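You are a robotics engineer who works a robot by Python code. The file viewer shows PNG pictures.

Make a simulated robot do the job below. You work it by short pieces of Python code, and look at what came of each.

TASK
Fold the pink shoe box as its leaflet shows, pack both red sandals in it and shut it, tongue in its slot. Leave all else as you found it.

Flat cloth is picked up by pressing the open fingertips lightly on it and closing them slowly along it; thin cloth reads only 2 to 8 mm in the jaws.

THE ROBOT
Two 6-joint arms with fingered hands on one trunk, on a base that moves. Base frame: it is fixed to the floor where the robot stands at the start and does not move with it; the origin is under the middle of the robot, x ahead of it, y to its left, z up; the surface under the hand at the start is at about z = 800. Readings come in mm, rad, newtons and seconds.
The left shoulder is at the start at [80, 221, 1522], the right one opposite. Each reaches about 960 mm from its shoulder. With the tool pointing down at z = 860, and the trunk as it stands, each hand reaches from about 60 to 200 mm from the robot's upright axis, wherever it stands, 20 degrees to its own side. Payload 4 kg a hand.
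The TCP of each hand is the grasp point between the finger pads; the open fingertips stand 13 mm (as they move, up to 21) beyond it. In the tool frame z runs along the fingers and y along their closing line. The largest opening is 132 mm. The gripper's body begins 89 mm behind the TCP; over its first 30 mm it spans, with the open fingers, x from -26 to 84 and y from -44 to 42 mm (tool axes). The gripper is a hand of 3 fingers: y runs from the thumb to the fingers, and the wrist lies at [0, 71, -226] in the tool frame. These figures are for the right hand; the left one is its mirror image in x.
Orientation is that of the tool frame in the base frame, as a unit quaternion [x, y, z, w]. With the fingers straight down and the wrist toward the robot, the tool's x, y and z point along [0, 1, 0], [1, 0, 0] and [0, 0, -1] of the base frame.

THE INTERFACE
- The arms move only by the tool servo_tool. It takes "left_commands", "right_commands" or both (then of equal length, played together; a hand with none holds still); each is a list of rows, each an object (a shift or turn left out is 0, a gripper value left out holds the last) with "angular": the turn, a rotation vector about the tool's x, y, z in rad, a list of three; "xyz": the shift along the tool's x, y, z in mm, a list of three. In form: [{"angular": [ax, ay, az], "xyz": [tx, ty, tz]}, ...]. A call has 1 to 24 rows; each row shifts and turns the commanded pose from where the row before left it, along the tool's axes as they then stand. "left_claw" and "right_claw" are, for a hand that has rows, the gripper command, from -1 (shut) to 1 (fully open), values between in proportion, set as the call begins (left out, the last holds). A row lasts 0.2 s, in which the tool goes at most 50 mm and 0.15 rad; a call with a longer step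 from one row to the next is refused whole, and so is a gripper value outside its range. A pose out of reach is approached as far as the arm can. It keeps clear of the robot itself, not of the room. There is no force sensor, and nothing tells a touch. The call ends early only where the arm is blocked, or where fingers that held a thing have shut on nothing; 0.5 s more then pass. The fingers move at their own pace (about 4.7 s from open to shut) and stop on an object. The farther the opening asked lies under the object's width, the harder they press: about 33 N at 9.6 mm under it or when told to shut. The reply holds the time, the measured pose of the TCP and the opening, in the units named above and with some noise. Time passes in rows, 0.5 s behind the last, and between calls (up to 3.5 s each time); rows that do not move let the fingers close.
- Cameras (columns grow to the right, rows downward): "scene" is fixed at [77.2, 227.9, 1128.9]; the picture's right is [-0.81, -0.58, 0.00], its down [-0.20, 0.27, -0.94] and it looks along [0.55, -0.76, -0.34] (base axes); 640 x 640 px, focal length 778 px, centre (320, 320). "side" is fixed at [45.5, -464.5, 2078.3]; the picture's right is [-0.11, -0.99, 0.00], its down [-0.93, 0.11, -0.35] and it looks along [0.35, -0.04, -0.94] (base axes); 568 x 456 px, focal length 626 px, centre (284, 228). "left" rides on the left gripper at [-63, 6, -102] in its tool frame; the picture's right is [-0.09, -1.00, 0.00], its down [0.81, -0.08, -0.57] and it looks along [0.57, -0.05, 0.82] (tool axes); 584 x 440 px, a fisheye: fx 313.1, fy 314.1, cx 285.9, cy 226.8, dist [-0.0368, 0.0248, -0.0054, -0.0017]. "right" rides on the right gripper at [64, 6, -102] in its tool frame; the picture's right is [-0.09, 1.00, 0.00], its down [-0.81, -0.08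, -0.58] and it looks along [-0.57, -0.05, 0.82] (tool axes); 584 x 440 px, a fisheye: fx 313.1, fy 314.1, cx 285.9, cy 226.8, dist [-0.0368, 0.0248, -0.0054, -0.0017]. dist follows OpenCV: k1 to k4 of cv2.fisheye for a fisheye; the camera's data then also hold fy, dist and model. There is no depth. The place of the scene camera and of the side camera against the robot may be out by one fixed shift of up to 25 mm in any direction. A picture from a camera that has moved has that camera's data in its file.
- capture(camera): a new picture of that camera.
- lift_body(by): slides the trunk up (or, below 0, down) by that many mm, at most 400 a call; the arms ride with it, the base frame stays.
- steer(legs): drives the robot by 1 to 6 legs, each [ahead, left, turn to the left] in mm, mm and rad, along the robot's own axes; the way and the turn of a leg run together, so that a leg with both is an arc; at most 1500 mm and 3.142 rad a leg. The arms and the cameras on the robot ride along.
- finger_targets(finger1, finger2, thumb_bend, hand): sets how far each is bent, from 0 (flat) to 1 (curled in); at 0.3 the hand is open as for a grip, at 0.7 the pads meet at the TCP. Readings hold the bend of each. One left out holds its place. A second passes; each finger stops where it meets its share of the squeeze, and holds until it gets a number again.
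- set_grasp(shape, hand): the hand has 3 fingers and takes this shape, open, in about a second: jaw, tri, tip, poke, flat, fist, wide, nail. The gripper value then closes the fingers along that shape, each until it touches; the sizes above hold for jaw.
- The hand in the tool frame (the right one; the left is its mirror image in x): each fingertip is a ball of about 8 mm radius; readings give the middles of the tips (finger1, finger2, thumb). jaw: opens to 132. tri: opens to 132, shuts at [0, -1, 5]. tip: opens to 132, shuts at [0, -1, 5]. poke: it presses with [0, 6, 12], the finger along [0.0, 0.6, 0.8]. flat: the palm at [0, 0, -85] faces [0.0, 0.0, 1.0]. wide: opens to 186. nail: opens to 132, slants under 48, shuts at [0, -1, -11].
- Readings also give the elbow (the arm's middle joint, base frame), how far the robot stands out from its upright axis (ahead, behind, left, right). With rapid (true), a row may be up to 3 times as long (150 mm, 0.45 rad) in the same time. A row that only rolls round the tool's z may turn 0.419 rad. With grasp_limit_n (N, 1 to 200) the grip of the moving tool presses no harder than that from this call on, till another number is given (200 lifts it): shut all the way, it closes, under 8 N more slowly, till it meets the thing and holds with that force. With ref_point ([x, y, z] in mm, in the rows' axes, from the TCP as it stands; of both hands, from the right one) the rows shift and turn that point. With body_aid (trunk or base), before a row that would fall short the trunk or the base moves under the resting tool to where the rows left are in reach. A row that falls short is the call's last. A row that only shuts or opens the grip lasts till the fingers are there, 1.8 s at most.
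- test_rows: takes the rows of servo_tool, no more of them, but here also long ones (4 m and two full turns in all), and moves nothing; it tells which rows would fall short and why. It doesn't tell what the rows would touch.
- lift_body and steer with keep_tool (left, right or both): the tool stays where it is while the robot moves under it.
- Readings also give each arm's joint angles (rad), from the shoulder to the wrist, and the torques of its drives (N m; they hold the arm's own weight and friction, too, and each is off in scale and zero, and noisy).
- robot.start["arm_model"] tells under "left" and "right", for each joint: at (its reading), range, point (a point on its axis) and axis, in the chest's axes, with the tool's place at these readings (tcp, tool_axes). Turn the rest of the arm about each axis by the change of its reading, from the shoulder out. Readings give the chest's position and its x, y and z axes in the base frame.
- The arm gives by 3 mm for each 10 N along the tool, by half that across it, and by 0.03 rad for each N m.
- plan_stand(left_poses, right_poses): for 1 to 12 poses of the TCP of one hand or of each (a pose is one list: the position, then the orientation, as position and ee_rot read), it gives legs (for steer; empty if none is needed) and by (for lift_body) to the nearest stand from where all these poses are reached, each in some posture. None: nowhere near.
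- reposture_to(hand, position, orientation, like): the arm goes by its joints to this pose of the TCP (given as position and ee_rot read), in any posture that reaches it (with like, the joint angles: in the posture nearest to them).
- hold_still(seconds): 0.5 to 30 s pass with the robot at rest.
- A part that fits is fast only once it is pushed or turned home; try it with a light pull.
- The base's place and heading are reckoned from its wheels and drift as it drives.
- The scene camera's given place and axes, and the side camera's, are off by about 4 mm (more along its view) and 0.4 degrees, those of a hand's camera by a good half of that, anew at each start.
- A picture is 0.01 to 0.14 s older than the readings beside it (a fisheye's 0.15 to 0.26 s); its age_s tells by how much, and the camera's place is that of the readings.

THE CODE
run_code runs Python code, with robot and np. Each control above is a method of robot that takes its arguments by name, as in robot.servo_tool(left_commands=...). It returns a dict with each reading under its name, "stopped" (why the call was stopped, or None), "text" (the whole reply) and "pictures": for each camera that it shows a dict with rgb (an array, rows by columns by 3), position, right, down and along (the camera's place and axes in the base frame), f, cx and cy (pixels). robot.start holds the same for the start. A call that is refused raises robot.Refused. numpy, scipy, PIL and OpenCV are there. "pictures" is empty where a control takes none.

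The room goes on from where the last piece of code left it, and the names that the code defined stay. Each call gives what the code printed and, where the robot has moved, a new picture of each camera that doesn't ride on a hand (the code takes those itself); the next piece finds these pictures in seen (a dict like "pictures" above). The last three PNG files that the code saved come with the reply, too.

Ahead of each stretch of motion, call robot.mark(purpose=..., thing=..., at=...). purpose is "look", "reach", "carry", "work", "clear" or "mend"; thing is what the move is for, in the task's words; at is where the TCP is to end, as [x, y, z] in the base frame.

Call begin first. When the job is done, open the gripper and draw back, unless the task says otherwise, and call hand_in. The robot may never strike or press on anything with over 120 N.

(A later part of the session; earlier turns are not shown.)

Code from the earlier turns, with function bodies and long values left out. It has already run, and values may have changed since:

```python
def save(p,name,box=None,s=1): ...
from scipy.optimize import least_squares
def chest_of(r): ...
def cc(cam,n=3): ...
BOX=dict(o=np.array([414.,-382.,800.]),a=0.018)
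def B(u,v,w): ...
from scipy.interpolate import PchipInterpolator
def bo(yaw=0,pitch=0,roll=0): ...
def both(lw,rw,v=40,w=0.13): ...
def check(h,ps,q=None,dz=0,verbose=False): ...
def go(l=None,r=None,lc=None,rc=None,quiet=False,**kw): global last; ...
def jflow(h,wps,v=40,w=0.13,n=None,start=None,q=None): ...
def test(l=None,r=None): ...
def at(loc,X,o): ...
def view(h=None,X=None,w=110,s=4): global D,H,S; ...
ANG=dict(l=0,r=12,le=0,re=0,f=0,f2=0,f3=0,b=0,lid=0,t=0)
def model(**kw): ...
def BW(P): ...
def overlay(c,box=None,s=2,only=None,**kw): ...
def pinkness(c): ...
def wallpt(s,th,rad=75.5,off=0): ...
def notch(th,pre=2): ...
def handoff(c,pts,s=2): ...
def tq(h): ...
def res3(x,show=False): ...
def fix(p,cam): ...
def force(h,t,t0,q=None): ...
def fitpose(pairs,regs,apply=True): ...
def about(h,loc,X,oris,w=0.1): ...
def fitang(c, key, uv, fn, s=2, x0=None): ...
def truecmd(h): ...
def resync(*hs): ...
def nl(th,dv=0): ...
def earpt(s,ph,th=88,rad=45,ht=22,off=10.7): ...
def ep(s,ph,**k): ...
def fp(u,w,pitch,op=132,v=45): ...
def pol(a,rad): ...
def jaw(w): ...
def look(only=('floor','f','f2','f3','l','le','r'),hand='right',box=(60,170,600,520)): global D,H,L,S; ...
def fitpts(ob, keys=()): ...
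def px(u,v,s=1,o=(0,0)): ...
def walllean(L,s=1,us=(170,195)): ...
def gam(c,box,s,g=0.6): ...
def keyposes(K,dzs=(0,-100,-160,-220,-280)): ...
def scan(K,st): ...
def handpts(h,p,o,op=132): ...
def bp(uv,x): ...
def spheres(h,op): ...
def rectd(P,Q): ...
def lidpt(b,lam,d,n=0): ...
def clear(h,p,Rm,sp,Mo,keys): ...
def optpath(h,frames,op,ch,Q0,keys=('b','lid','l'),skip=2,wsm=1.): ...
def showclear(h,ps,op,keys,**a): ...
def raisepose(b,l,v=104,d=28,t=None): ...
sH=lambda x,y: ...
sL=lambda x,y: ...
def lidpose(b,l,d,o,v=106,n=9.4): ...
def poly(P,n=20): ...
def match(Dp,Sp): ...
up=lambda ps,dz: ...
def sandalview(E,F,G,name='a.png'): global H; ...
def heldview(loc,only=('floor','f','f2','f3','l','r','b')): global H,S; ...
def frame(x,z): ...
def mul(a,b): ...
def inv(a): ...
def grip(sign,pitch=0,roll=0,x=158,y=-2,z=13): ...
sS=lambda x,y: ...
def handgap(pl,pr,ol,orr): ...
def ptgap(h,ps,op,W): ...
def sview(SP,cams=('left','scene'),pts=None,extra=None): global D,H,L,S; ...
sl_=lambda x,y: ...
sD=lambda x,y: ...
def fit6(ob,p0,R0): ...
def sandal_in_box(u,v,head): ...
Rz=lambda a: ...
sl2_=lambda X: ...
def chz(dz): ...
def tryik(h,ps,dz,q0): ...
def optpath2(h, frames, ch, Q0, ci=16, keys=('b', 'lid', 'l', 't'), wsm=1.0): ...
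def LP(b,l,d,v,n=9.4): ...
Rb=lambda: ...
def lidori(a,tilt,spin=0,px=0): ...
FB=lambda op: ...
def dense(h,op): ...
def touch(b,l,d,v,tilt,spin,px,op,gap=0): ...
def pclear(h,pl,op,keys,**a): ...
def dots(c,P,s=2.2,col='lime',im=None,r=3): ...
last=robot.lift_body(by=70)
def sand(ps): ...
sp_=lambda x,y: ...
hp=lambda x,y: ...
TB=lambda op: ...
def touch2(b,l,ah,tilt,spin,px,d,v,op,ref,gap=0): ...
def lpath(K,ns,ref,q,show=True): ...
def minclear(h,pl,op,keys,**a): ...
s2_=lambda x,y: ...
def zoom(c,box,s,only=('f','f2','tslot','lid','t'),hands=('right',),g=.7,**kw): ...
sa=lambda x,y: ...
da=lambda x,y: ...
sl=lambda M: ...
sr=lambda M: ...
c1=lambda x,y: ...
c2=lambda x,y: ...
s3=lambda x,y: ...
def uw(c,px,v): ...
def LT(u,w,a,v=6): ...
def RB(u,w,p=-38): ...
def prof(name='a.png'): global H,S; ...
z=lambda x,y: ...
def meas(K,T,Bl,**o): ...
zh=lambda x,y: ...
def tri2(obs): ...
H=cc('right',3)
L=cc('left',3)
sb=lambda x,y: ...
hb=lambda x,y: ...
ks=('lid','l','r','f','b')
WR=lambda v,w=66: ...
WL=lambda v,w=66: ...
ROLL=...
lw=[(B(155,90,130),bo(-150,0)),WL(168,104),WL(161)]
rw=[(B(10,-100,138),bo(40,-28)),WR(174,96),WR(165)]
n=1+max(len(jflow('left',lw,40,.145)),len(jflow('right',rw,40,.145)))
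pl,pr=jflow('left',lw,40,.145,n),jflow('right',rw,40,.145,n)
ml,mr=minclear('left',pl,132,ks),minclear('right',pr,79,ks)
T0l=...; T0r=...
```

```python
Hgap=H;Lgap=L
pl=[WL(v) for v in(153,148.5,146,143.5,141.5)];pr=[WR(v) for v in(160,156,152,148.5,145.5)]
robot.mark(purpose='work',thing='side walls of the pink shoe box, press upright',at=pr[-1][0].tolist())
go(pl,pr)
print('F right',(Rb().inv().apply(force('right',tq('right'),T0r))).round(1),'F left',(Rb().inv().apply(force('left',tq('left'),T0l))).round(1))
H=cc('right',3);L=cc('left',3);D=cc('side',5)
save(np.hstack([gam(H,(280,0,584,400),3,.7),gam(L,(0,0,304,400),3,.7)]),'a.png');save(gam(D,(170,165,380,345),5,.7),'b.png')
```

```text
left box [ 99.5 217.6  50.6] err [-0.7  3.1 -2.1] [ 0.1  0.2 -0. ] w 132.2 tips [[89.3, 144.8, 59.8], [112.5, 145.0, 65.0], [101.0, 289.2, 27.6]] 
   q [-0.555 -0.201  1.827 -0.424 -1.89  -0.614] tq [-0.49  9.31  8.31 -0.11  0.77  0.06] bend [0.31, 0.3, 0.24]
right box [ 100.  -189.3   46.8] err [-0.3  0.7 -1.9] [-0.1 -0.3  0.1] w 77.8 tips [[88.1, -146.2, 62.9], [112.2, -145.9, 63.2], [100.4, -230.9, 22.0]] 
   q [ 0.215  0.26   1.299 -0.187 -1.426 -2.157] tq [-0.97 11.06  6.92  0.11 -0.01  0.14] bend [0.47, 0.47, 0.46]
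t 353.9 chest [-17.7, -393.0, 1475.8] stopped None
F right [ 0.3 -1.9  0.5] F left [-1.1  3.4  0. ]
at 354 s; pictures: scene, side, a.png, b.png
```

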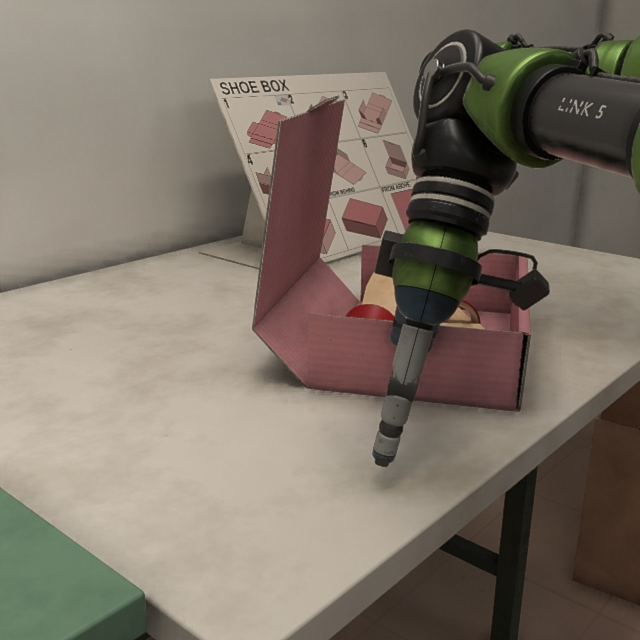

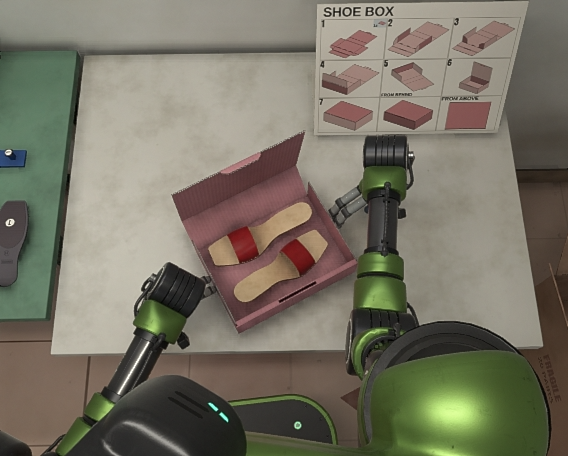

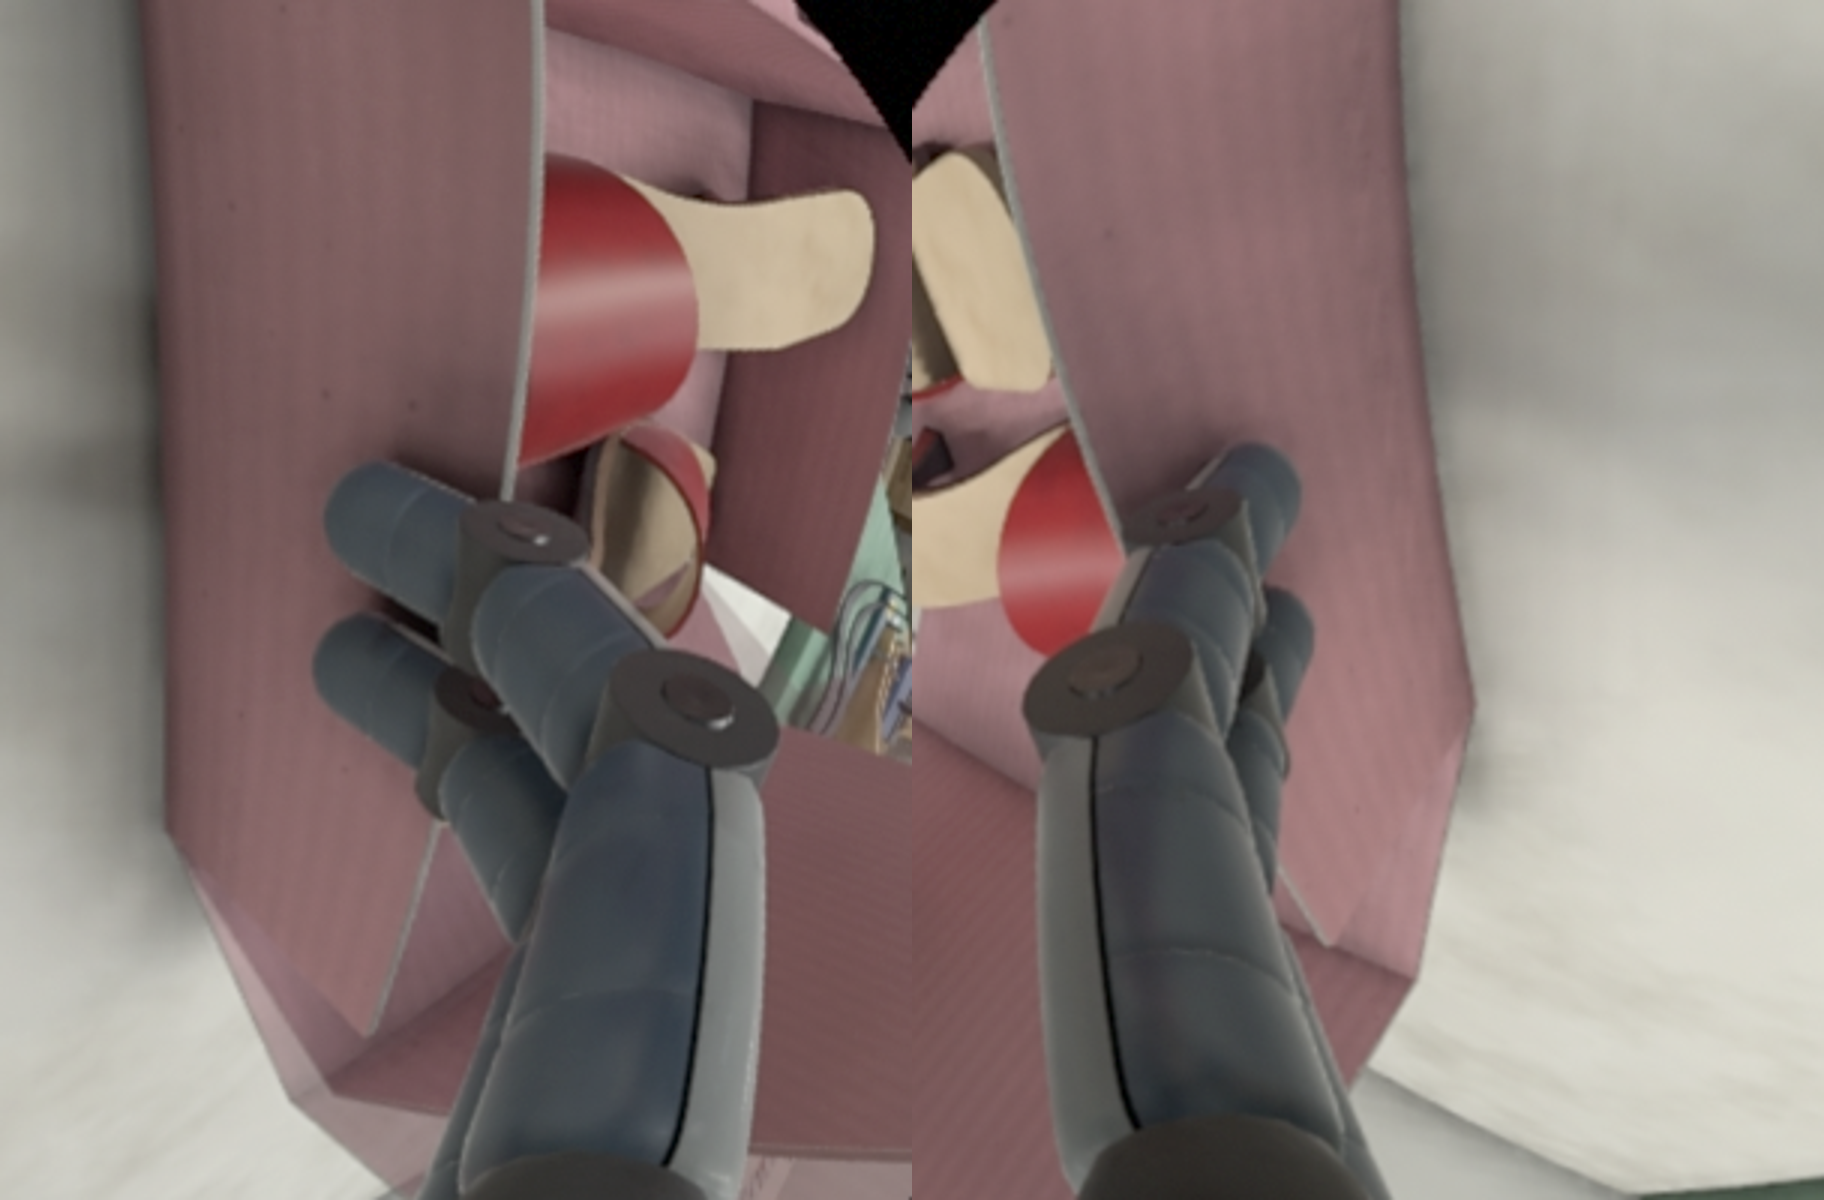

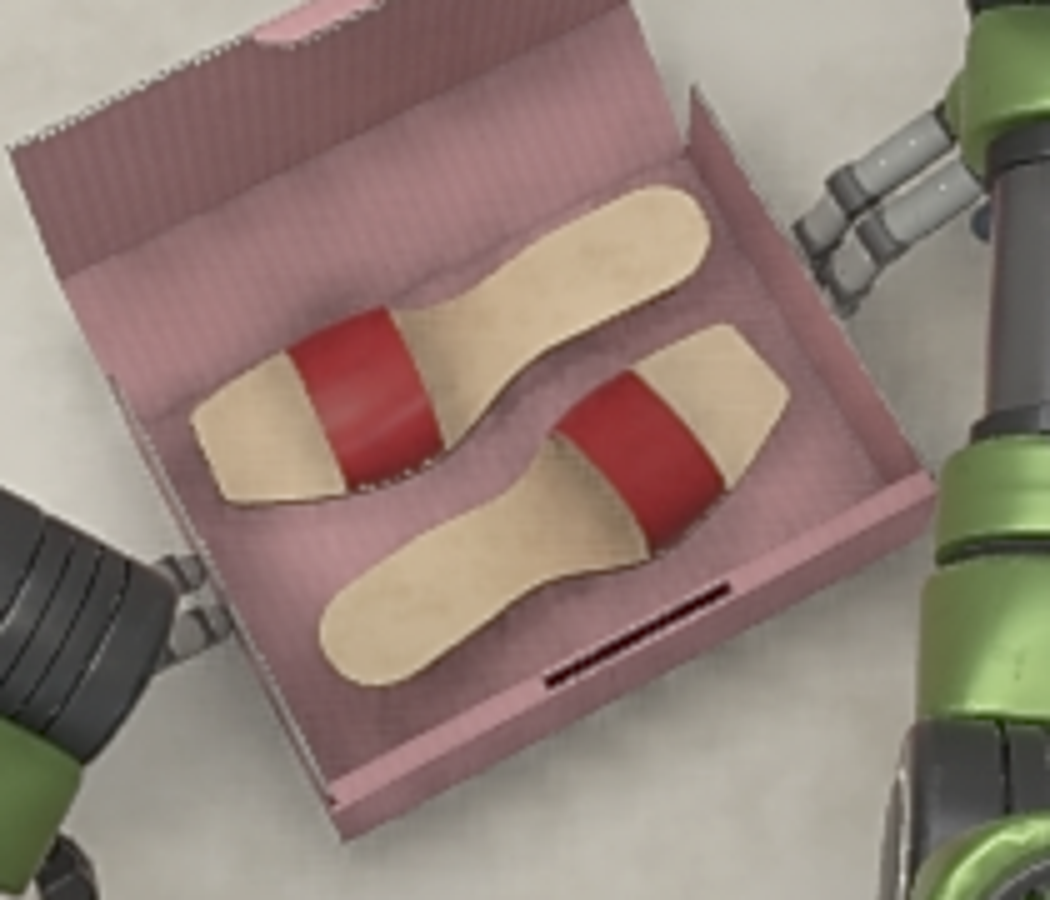

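```python
S=cc('scene',6);D=cc('side',4);H=cc('right',2);L=cc('left',2)
save(gam(S,(220,80,560,420),3.6,.7),'a.png');save(gam(D,(160,115,380,345),4.5,.7),'b.png')
```

```text
at 354 s; pictures: a.png, b.png
```

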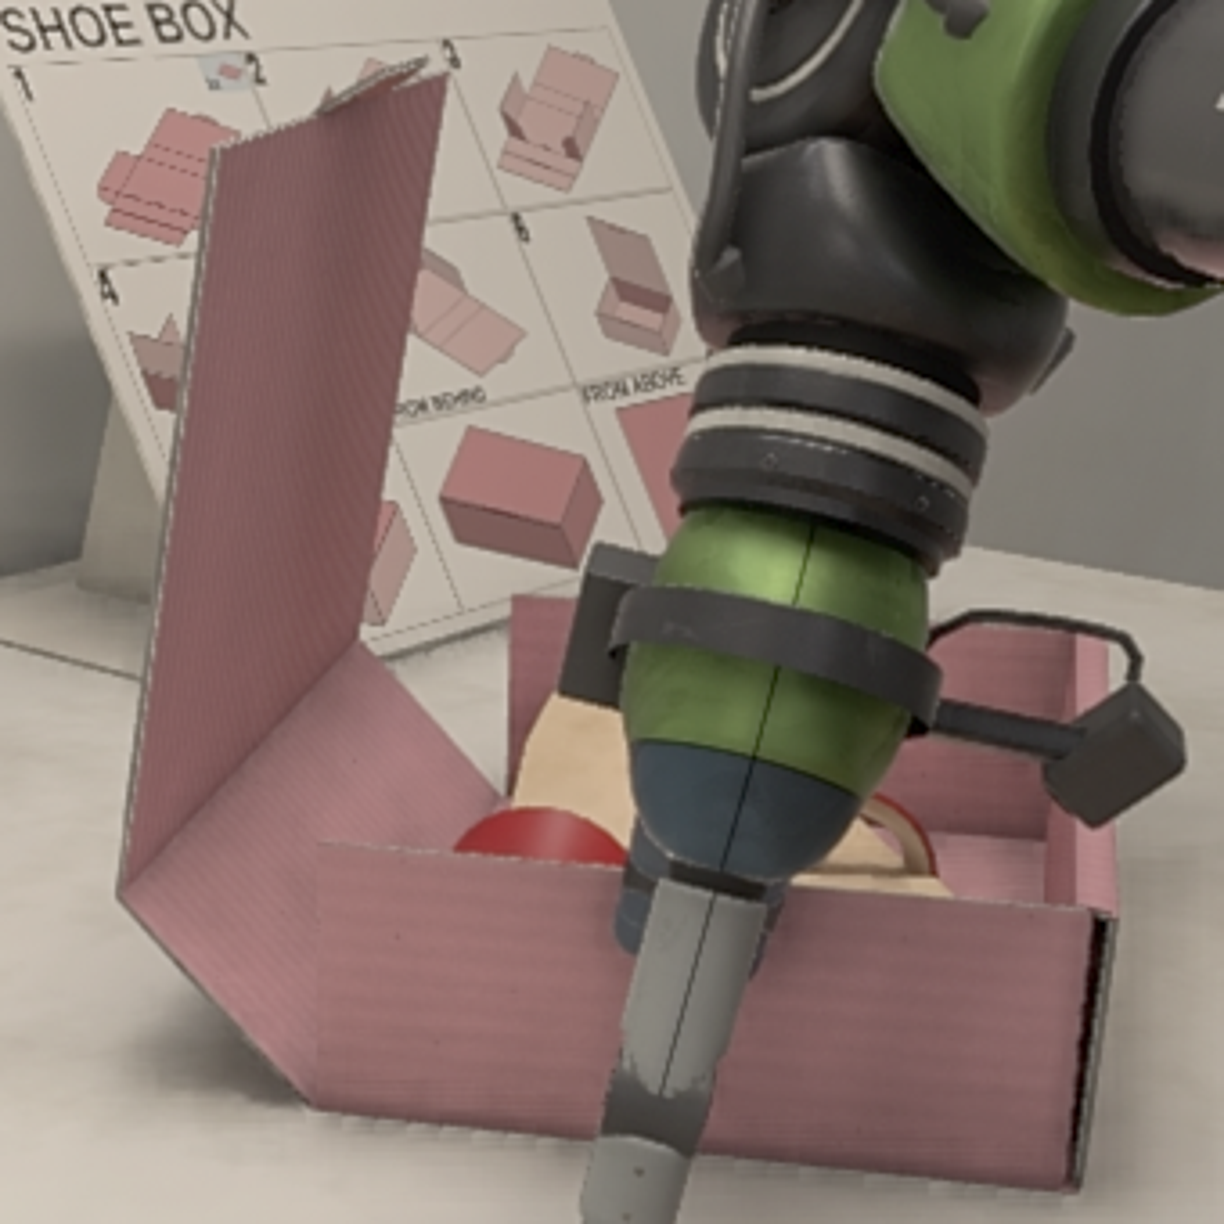

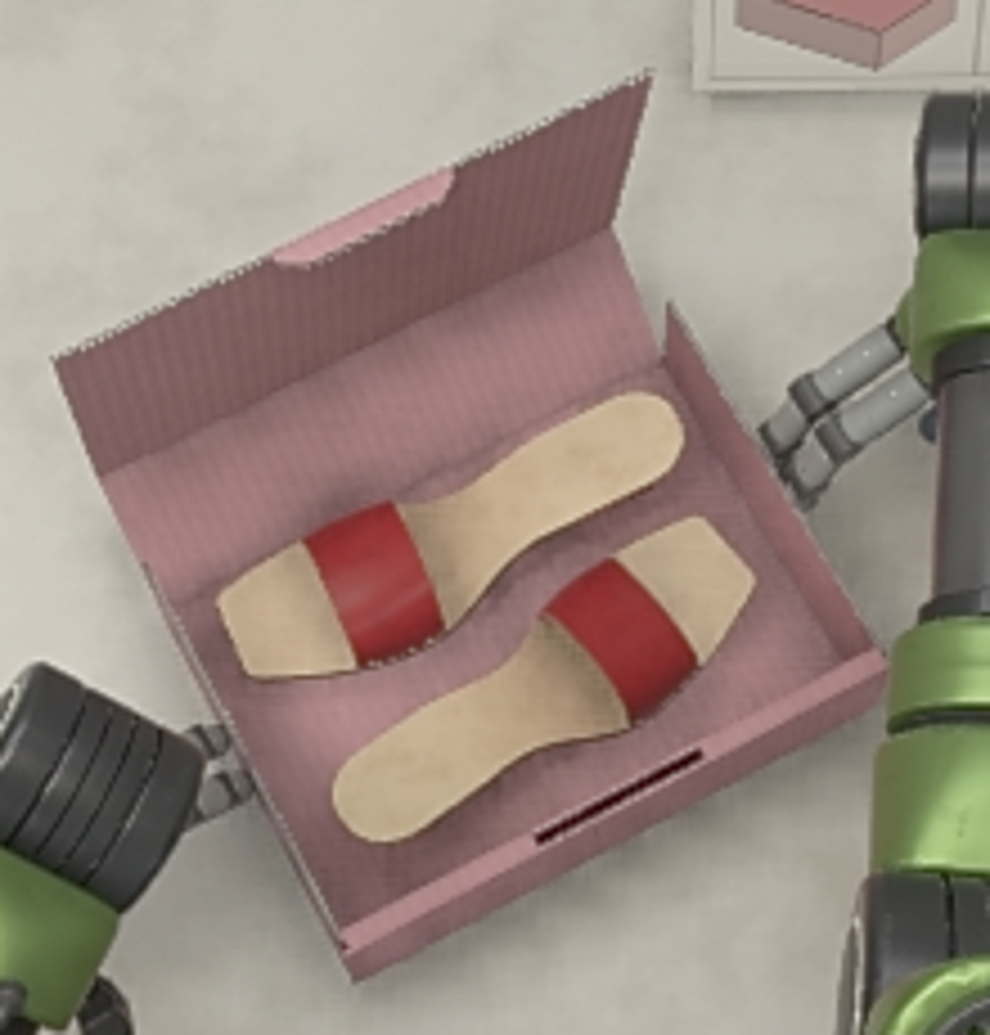

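```python
sa=lambda x,y:np.array([220+x/3.6-.5,80+y/3.6-.5]);da=lambda x,y:np.array([160+x/4.5-.5,115+y/4.5-.5])
ANG.update(b=48,lid=50,t=50,l=90,r=90)
fitpts([(S,sa(314,1106),(201,137,1.4)),(S,sa(319,843),lambda M:M['l'][2]),(S,sa(1074,1187),(0,138,1.4)),(S,sa(511,596),lambda M:M['r'][2]),(S,sa(122,894),lambda M:M['b'][1]),(S,sa(359,638),lambda M:M['b'][2]),
 (S,sa(215,148),lambda M:M['lid'][1]),(S,sa(446,73),lambda M:M['lid'][2]),(S,sa(1108,914),lambda M:M['f'][1]),(S,sa(430,60),lambda M:M['t'][3]),
 (D,da(52,357),lambda M:M['lid'][1]),(D,da(653,68),lambda M:M['lid'][2]),(D,da(536,839),sl),(D,da(701,756),sr),(D,da(302,268),lambda M:M['t'][2]),(D,da(441,202),lambda M:M['t'][3]),(D,da(670,302),lambda M:M['r'][2]),(D,da(146,563),lambda M:M['l'][2])],keys=('b','lid','l','r','f','t'))
ch0=chest_of(last)
def LF(u,w,ah,tilt=90,spin=0,v=10,op=132): return at(jaw(op),B(u,v,w),lidori(ah,tilt,spin))
for nm,(u,w) in(('start',lidpt(ANG['b'],ANG['lid'],160,18)),('mid',(190,150)),('over',(219,75))):
    for ah in(150,165,175):
        print(nm,ah,[tryik('left',LF(u,w,ah,t_),0,[-.4,.5,1.1,0,-1.5,-2.1]) for t_ in(90,70)])
for p in(-27,-30): print(tryik('right',RB(-14,68,p),0,[-.2,-.5,2,0,-1.7,-.2]))
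rw=[WR(166),(B(10,-170,100),bo(45,-28)),RB(-40,75,-30),RB(-16,68,-30)]
pr=jflow('right',rw,40,.145);check('right',pr);print(minclear('right',pr,79,('f','r')));test(None,pr)
```

```text
[ 348.68 -542.86   38.57   46.93   51.03   91.65   90.87   89.2    50.47] res [-0.4  1.3  0.   0.8  0.3  2.3 -0.6  0.1  0.1  0.8  0.1 -0.1 -0.4  0.4 -0.4 -0.6  0.1  2.  -0.1 -0.3  0.3  0.4  0.6 -0.2 -0.1  0.2  0.9 -1.5  2.8 -0.7  0.7
 -0.  -0.  -0.6  0.3 -0.4]
start 150 [(array([-0.34,  0.98,  0.46, -0.12, -1.31, -2.39]), 0.0), (array([-0.26,  0.69,  0.98,  0.09, -1.35, -2.3 ]), 0.0)]
start 165 [(array([-0.4 ,  0.75,  0.97, -0.31, -1.41, -2.35]), 0.0), (array([-0.31,  0.56,  1.27, -0.08, -1.3 , -2.28]), 0.0)]
start 175 [(array([-0.45,  0.65,  1.16, -0.45, -1.4 , -2.32]), 0.0), (array([-0.35,  0.48,  1.42, -0.21, -1.24, -2.26]), 0.0)]
mid 150 [(array([-0.41,  0.78,  0.64, -0.13, -1.3 , -2.32]), 0.0), (array([-0.32,  0.53,  1.05,  0.07, -1.25, -2.25]), 0.0)]
mid 165 [(array([-0.47,  0.6 ,  1.04, -0.34, -1.35, -2.25]), 0.0), (array([-0.38,  0.4 ,  1.31, -0.12, -1.2 , -2.19]), 0.0)]
mid 175 [(array([-0.53,  0.51,  1.2 , -0.49, -1.34, -2.2 ]), 0.0), (array([-0.43,  0.33,  1.44, -0.27, -1.14, -2.15]), 0.0)]
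over 150 [(array([-0.38,  0.8 ,  0.43, -0.12, -1.11, -2.34]), 0.141), (array([-0.29,  0.78,  0.36,  0.11, -0.82, -2.33]), 0.0)]
over 165 [(array([-0.44,  0.78,  0.48, -0.38, -0.99, -2.15]), 0.0), (array([-0.35,  0.5 ,  0.94, -0.12, -0.92, -2.2 ]), 0.0)]
over 175 [(array([-0.49,  0.61,  0.82, -0.53, -1.07, -2.09]), 0.0), (array([-0.39,  0.4 ,  1.12, -0.29, -0.89, -2.11]), 0.0)]
(array([-0.16, -0.48,  2.04, -0.05, -1.78, -0.23]), 0.0)
(array([-0.15, -0.51,  2.04, -0.04, -1.7 , -0.24]), 0.0)
right 14 bad [] 
  min [-0.14 -0.57  1.25 -0.21 -1.78 -2.17] max [ 0.34  0.3   2.09 -0.04 -1.42 -0.24] end [-0.14 -0.51  2.04 -0.04 -1.7  -0.24] step [0.1  0.09 0.12 0.03 0.09 0.19]
[18, 23, 20, 22, 28, 32, 28, 21, 17, 5, -1, 11, 19, 5]
every row is in reach
at 354 s; pictures: scene, side
```

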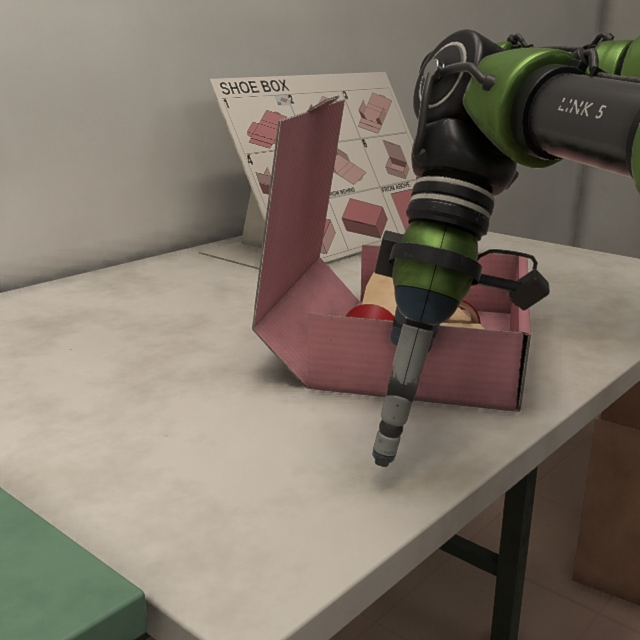

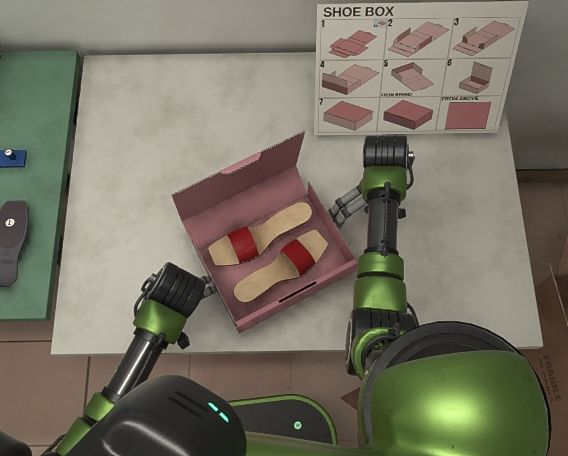

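```python
from scipy.optimize import brentq
def sim(P,mu,d0=160,k=.0065):
    d=d0;b=47;lam=51;mx=93;out=[]
    def geo(p,d,x0):
        so=least_squares(lambda x:lidpt(x[0],x[1],d,8.4)-p,x0);return so.x
    def mom(b,l): return k*(b-47),k*(l-.55*max(mx,l))
    def tn(p,d):
        b_,l_=geo(p,d,[b,lam]);MA,MC=mom(b_,l_);N=MC/d*1000;T=((MC-MA)*1000/77.5+N*np.cos(np.radians(l_)))/np.sin(np.radians(l_));return b_,l_,N,T
    for p in P:
        for it in range(200):
            b_,l_,N,T=tn(p,d)
            if T>mu*N+.05: d-=.25
            elif T<-mu*N-.05: d+=.25
            else: break
        b,lam=b_,l_;mx=max(mx,lam);a=np.radians(b+lam);C=lidpt(b,lam,0)
        cl=-( (np.array([200,77])-C)@[np.sin(a),-np.cos(a)])
        out.append([*p,b,lam,b+lam,d,N,T,-N*np.sin(a)-T*np.cos(a),cl])
    return np.array(out)
W=np.array([[238,213],[203,170],[185,128],[190,101],[206,86],[224,73]],float);s_=np.r_[0,np.cumsum(np.linalg.norm(np.diff(W,axis=0),axis=1))];fP=PchipInterpolator(s_,W)
P=fP(np.linspace(0,s_[-1],41))
for mu in(.45,.9): print(mu);print(sim(P,mu)[::4].round(1))
```

```text
0.45
[[238.  213.   47.2  51.6  98.9 155.2   0.    0.   -0.   50.1]
 [225.5 200.5  49.8  54.  103.7 142.    0.1   0.1  -0.1  45.7]
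 [214.3 187.1  52.5  56.5 109.  128.5   0.3   0.2  -0.2  41. ]
 [204.8 173.   55.4  59.2 114.6 114.8   0.5   0.2  -0.3  36. ]
 [195.9 158.1  58.8  62.6 121.4 100.8   0.7   0.4  -0.4  30.3]
 [187.9 142.   62.3  67.5 129.8  86.8   1.2   0.6  -0.6  23.9]
 [185.1 125.6  65.3  73.3 138.6  71.8   2.    0.9  -0.6  18.2]
 [187.9 107.9  64.   86.1 150.1  59.2   3.8   1.8  -0.4  12.3]
 [195.6  94.   53.6 104.1 157.7  59.    5.2   2.2   0.1   5.6]
 [209.8  82.9  40.6 115.7 156.3  58.2   5.8   2.6   0.1   1. ]
 [224.   73.   30.1 122.1 152.2  54.2   6.6   3.   -0.4  -0.7]]
0.9
[[238.  213.   47.2  51.6  98.9 155.2   0.    0.   -0.   50.1]
 [225.5 200.5  49.5  54.3 103.8 142.2   0.1   0.2  -0.1  45.8]
 [214.3 187.1  52.   57.1 109.1 129.    0.3   0.3  -0.2  41.2]
 [204.8 173.   54.3  60.7 115.  116.    0.5   0.5  -0.3  36.5]
 [195.9 158.1  56.6  65.5 122.1 103.2   0.9   0.8  -0.3  31.2]
 [187.9 142.   58.1  73.  131.1  92.    1.5   1.4  -0.2  25.2]
 [185.1 125.6  55.3  85.1 140.5  84.8   2.6   2.4   0.2  19.5]
 [187.9 107.9  45.9 102.7 148.6  83.8   3.6   3.3   0.9  11.6]
 [195.6  94.   37.2 114.5 151.7  80.8   4.1   3.8   1.3   4.4]
 [209.8  82.9  28.  121.3 149.3  74.2   4.8   4.3   1.3   1.7]
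 [224.   73.   18.9 125.4 144.3  68.    5.4   4.9   0.8   2.4]]
at 354 s; pictures: none, as the robot has not moved
```

```python
ks=('lid','t','l','r','f','b')
lw=[WL(168,72),(B(235,240,150),bo(-135,-8,0)),LF(268,205,170,76,-8,v=150),LF(250,213,170,86,v=8)]
rw=[WR(168,68),(B(0,-185,105),bo(45,-28)),fp(-38,85,-30,79,-40),RB(-17,68,-30)]
n=1+max(len(jflow('left',lw,42,.145)),len(jflow('right',rw,42,.145)))
pl,pr=jflow('left',lw,42,.145,n),jflow('right',rw,42,.145,n)
check('left',pl);check('right',pr)
ml,mr=minclear('left',pl,132,ks,l=86,r=84),minclear('right',pr,79,ks,l=86,r=84);print(ml,mr)
if test(pl,pr) and min(ml[1:-3]+mr[1:-1])>=12:
    robot.mark(purpose='mend',thing='lid of the pink shoe box, shut again',at=pl[-1][0].tolist())
    go(pl,pr);T0r=tq('right');T0l=tq('left');ANG.update(l=87,r=86)
    look(only=('floor','f','f2','l','r','b','lid','t','tslot'),box=(100,20,640,440))
    save(gam(D,(160,115,380,345),4.5,.7),'c.png')
```

```text
left 17 bad [] 
  min [-0.48 -0.23  1.12 -0.56 -1.88 -2.4 ] max [-0.14  0.66  1.88 -0.19 -1.37 -0.72] end [-0.41  0.66  1.12 -0.33 -1.37 -2.32] step [0.08 0.09 0.12 0.09 0.08 0.18]
right 17 bad [] 
  min [-0.14 -0.53  1.23 -0.21 -1.78 -2.19] max [ 0.39  0.32  2.1  -0.04 -1.41 -0.25] end [-0.14 -0.51  2.04 -0.04 -1.7  -0.25] step [0.15 0.09 0.1  0.02 0.07 0.16]
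[21, 21, 20, 26, 37, 52, 53, 45, 37, 27, 15, 13, 36, 43, 38, 25, 7] [17, 24, 24, 25, 29, 33, 37, 36, 30, 22, 14, 10, 16, 26, 29, 19, 6]
every row is in reach
at 354 s; pictures: scene, side
```

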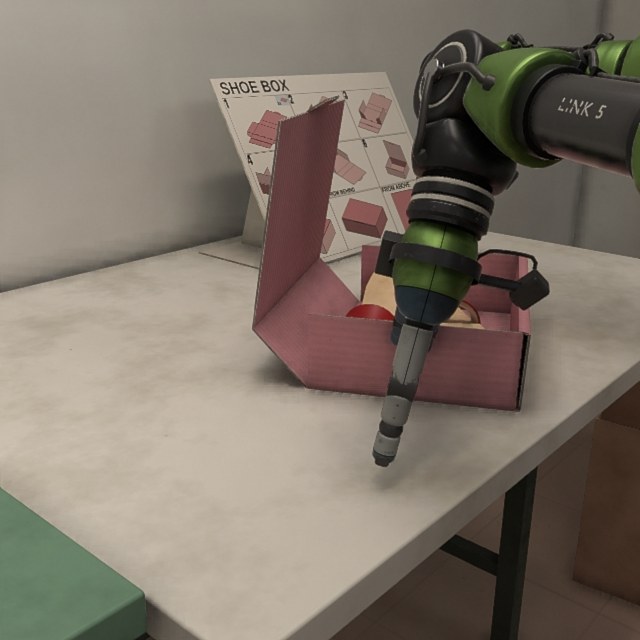

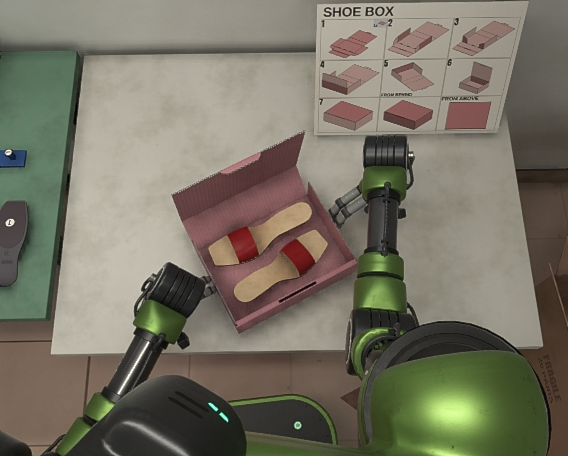

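```python
lw=[WL(168,72),(B(245,255,150),bo(-135,-8,0)),LF(274,205,170,76,-8,v=160),LF(251,213,170,86,v=8)]
rw=[WR(168,68),(B(-8,-185,116),bo(45,-28)),fp(-40,90,-30,79,-42),RB(-17,68,-30)]
n=1+max(len(jflow('left',lw,42,.145)),len(jflow('right',rw,42,.145)))
pl,pr=jflow('left',lw,42,.145,n),jflow('right',rw,42,.145,n)
ml,mr=minclear('left',pl,132,ks,l=86,r=84),minclear('right',pr,79,ks,l=86,r=84);print(ml,mr)
if test(pl,pr) and min(ml[1:-3]+mr[1:-1])>=12:
    robot.mark(purpose='mend',thing='lid of the pink shoe box, shut again',at=pl[-1][0].tolist())
    go(pl,pr);T0r=tq('right');T0l=tq('left');ANG.update(l=87,r=86)
    look(only=('floor','f','f2','l','r','b','lid','t','tslot'),box=(100,20,640,440))
    save(gam(D,(160,115,380,345),4.5,.7),'c.png')
```

```text
[21, 24, 24, 29, 39, 53, 63, 57, 51, 42, 32, 24, 30, 47, 48, 40, 26, 8] [17, 26, 28, 31, 36, 42, 47, 48, 43, 35, 26, 19, 19, 26, 33, 32, 19, 6]
every row is in reach
left box [322.4   7.5 204.2] err [-1.8 -1.6 -0.7] [ 0.3 -0.   0.2] w 132.2 tips [[248.0, 19.0, 211.6], [249.5, -4.8, 212.4], [395.4, 7.1, 186.1]] 
   q [-0.412  0.648  1.15  -0.339 -1.388 -2.32 ] tq [ 0.19 25.55  8.75 -0.23  0.85  0.04] bend [0.29, 0.3, 0.24]
right box [-62.7  -1.3  45.1] err [-1.5 -2.  -3.3] [-0.2 -0.1 -0. ] w 78.9 tips [[-19.1, 10.5, 64.1], [-18.8, -14.0, 64.6], [-102.8, -1.5, 18.0]] 
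   q [-0.161 -0.524  2.039 -0.044 -1.684 -0.229] tq [ 0.58 -1.54  6.78  0.08  0.21  0.1 ] bend [0.46, 0.46, 0.46]
t 358.4 chest [-17.8, -393.7, 1475.9] stopped None
at 358 s; pictures: scene, side, a.png, b.png, c.png
```

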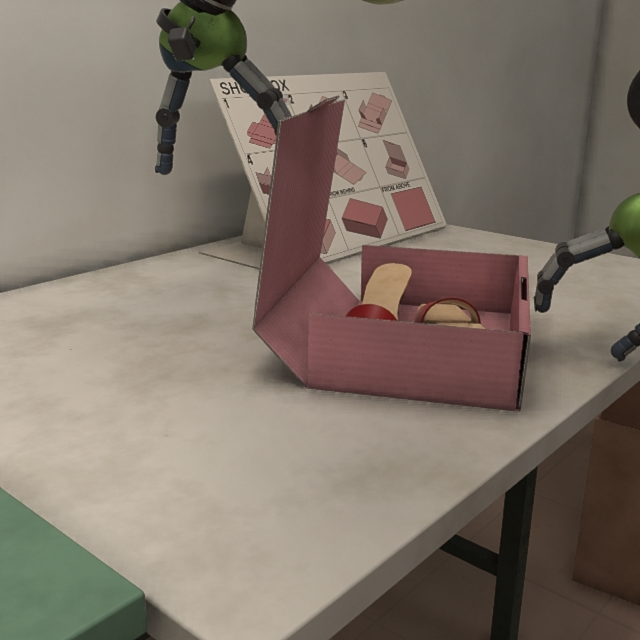

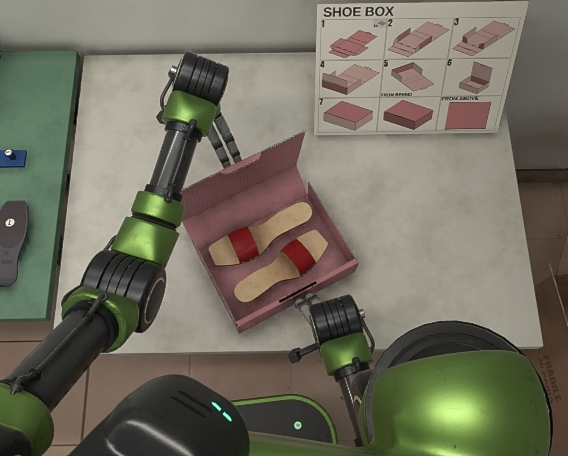

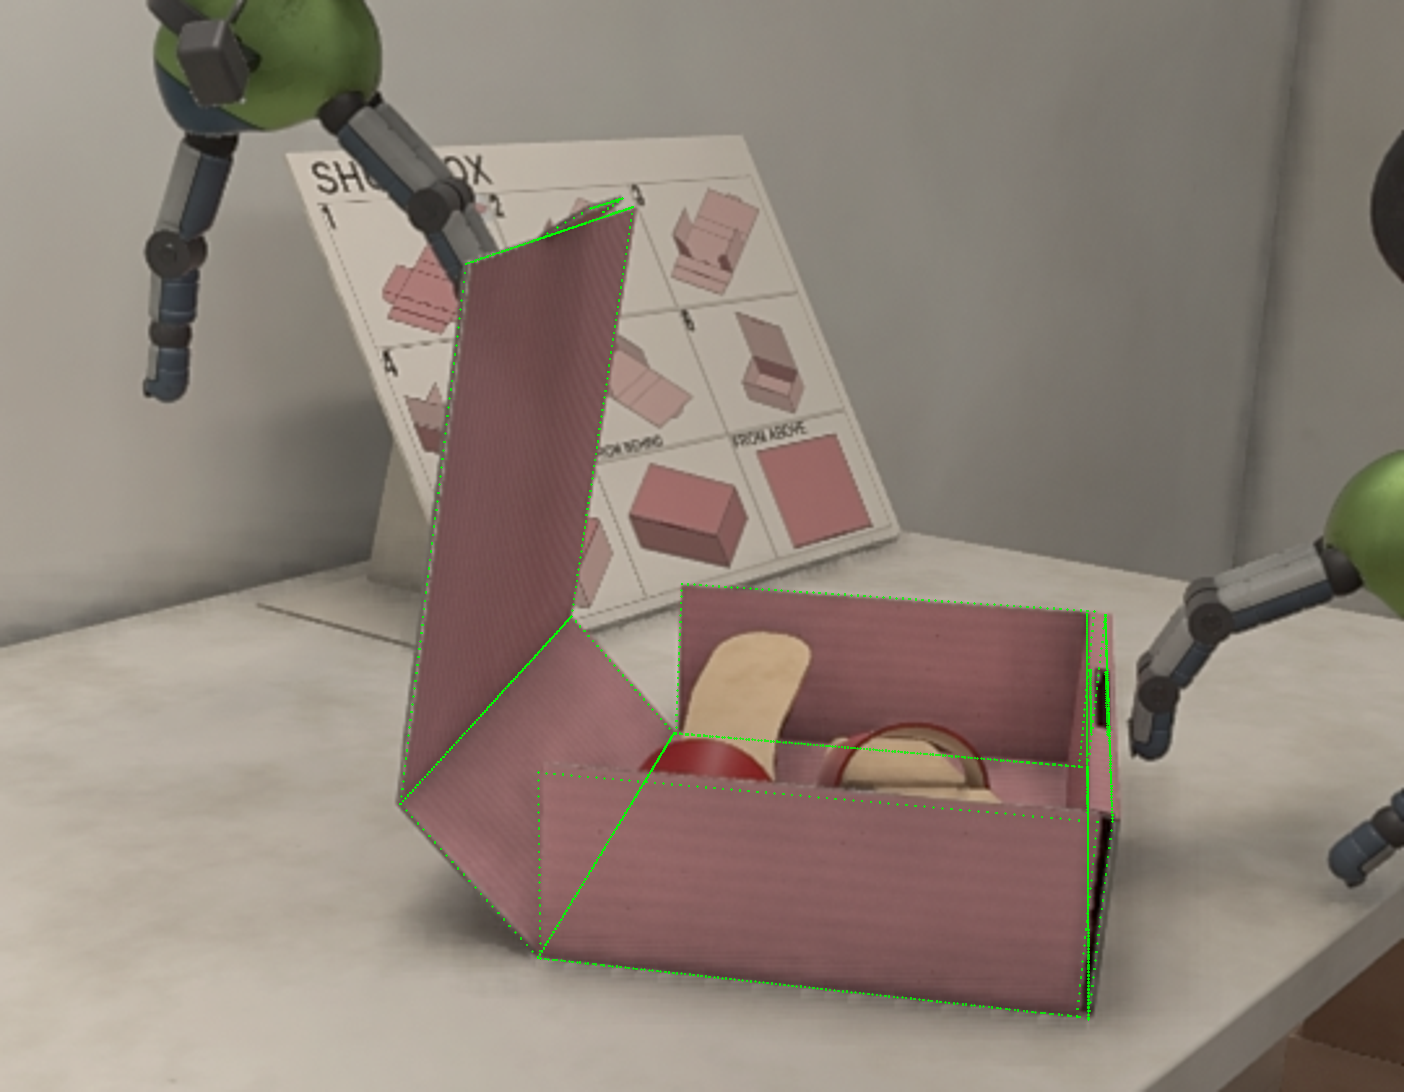

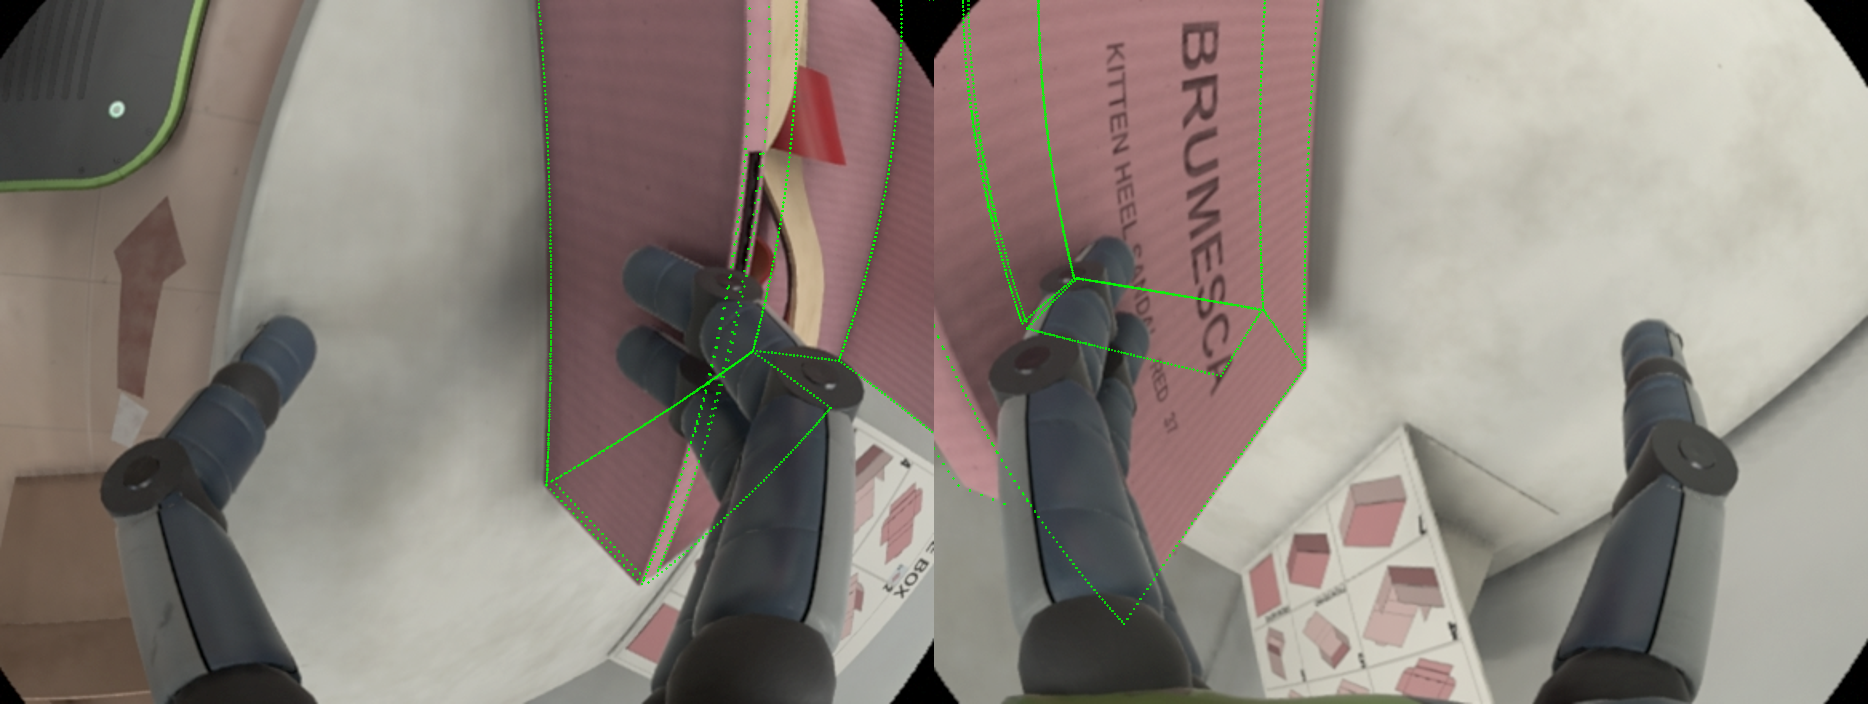

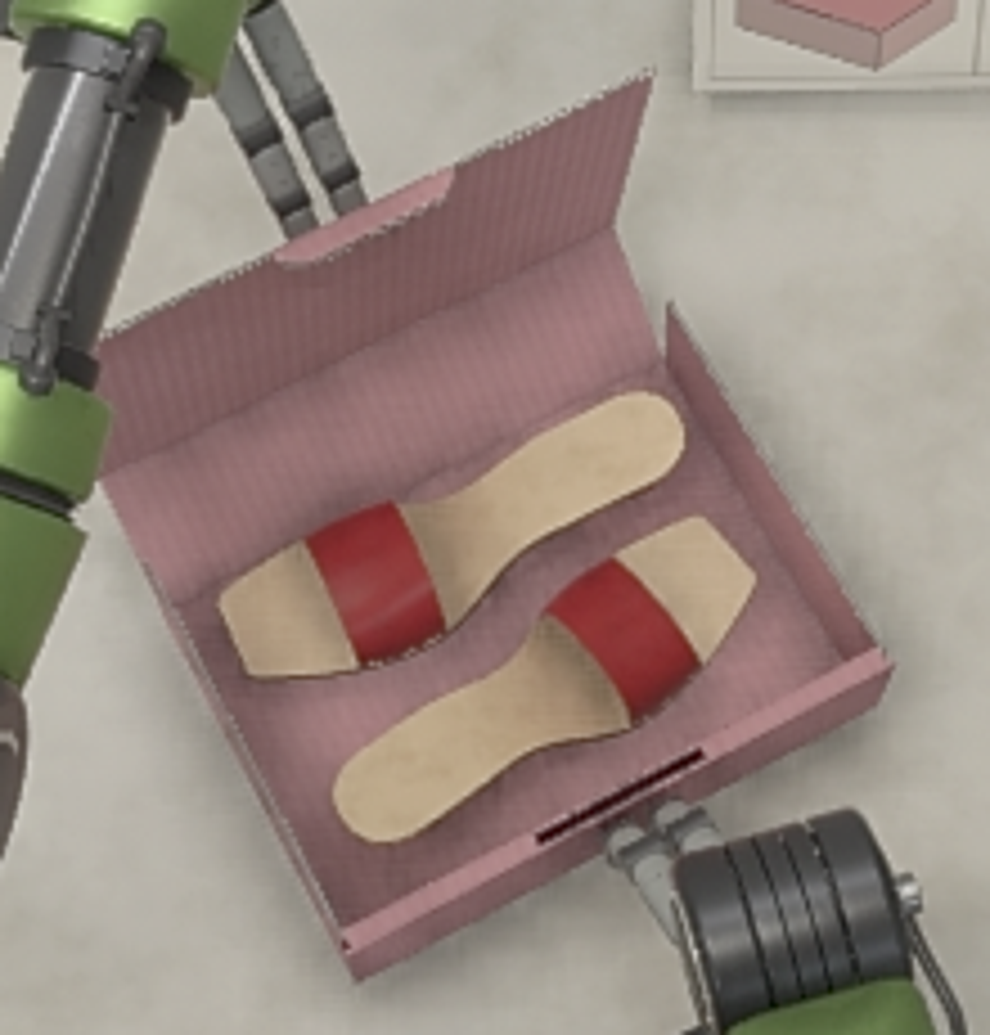

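```python
ANG.update(l=91,r=90)
W=np.array([[251,213],[207,172],[186,128],[191,102],[207,87],[225,74.5]],float);s_=np.r_[0,np.cumsum(np.linalg.norm(np.diff(W,axis=0),axis=1))];fP=PchipInterpolator(s_,W)
fr=np.array([.11,.23,.35,.46,.56,.64,.71,.77,.83,.88,.925,.965,1])
pl=[LF(*fP(f_*s_[-1]),170+4*f_,86,v=8) for f_ in fr];pr=[RB(-13,68.5,-30),RB(-9.3,69,-30)]
check('left',pl)
if test(pl,pr):
    robot.mark(purpose='mend',thing='crease of the lid, fold sharper',at=pl[-1][0].tolist())
    go(pl,pr);ANG.update(b=27,lid=123)
    print('F left',(Rb().inv().apply(force('left',tq('left'),T0l))).round(1))
    look(only=('floor','f','l','r','b','lid','t'),box=(100,20,640,440))
```

```text
left 13 bad [] 
  min [-0.5   0.49  0.84 -0.47 -1.37 -2.3 ] max [-0.43  0.62  1.2  -0.35 -1.02 -2.11] end [-0.46  0.59  0.84 -0.47 -1.02 -2.11] step [0.02 0.04 0.05 0.02 0.04 0.03]
every row is in reach
left box [299.6   8.1  73.4] err [ 0.5 -0.1  1.9] [-0.   1.2  0. ] w 131.5 tips [[224.9, 19.8, 77.4], [226.3, -4.0, 78.2], [373.3, 7.4, 58.7]] 
   q [-0.452  0.595  0.848 -0.447 -1.044 -2.128] tq [-0.15 20.31  4.93 -0.65  0.91  0.17] bend [0.29, 0.3, 0.24]
right box [-53.9   0.1  47.4] err [-1.  -0.4 -2. ] [-0.  -0.1 -0.1] w 79.3 tips [[-10.4, 11.7, 66.5], [-9.3, -11.2, 66.0], [-94.0, -0.1, 20.2]] 
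   q [-0.168 -0.503  2.032 -0.04  -1.695 -0.222] tq [ 0.39 -0.92  7.23  0.11  0.27  0.01] bend [0.46, 0.46, 0.46]
t 361.6 chest [-18.0, -394.0, 1476.1] stopped None
F left [-2.   1.2 11.1]
at 362 s; pictures: scene, side, a.png, b.png
```

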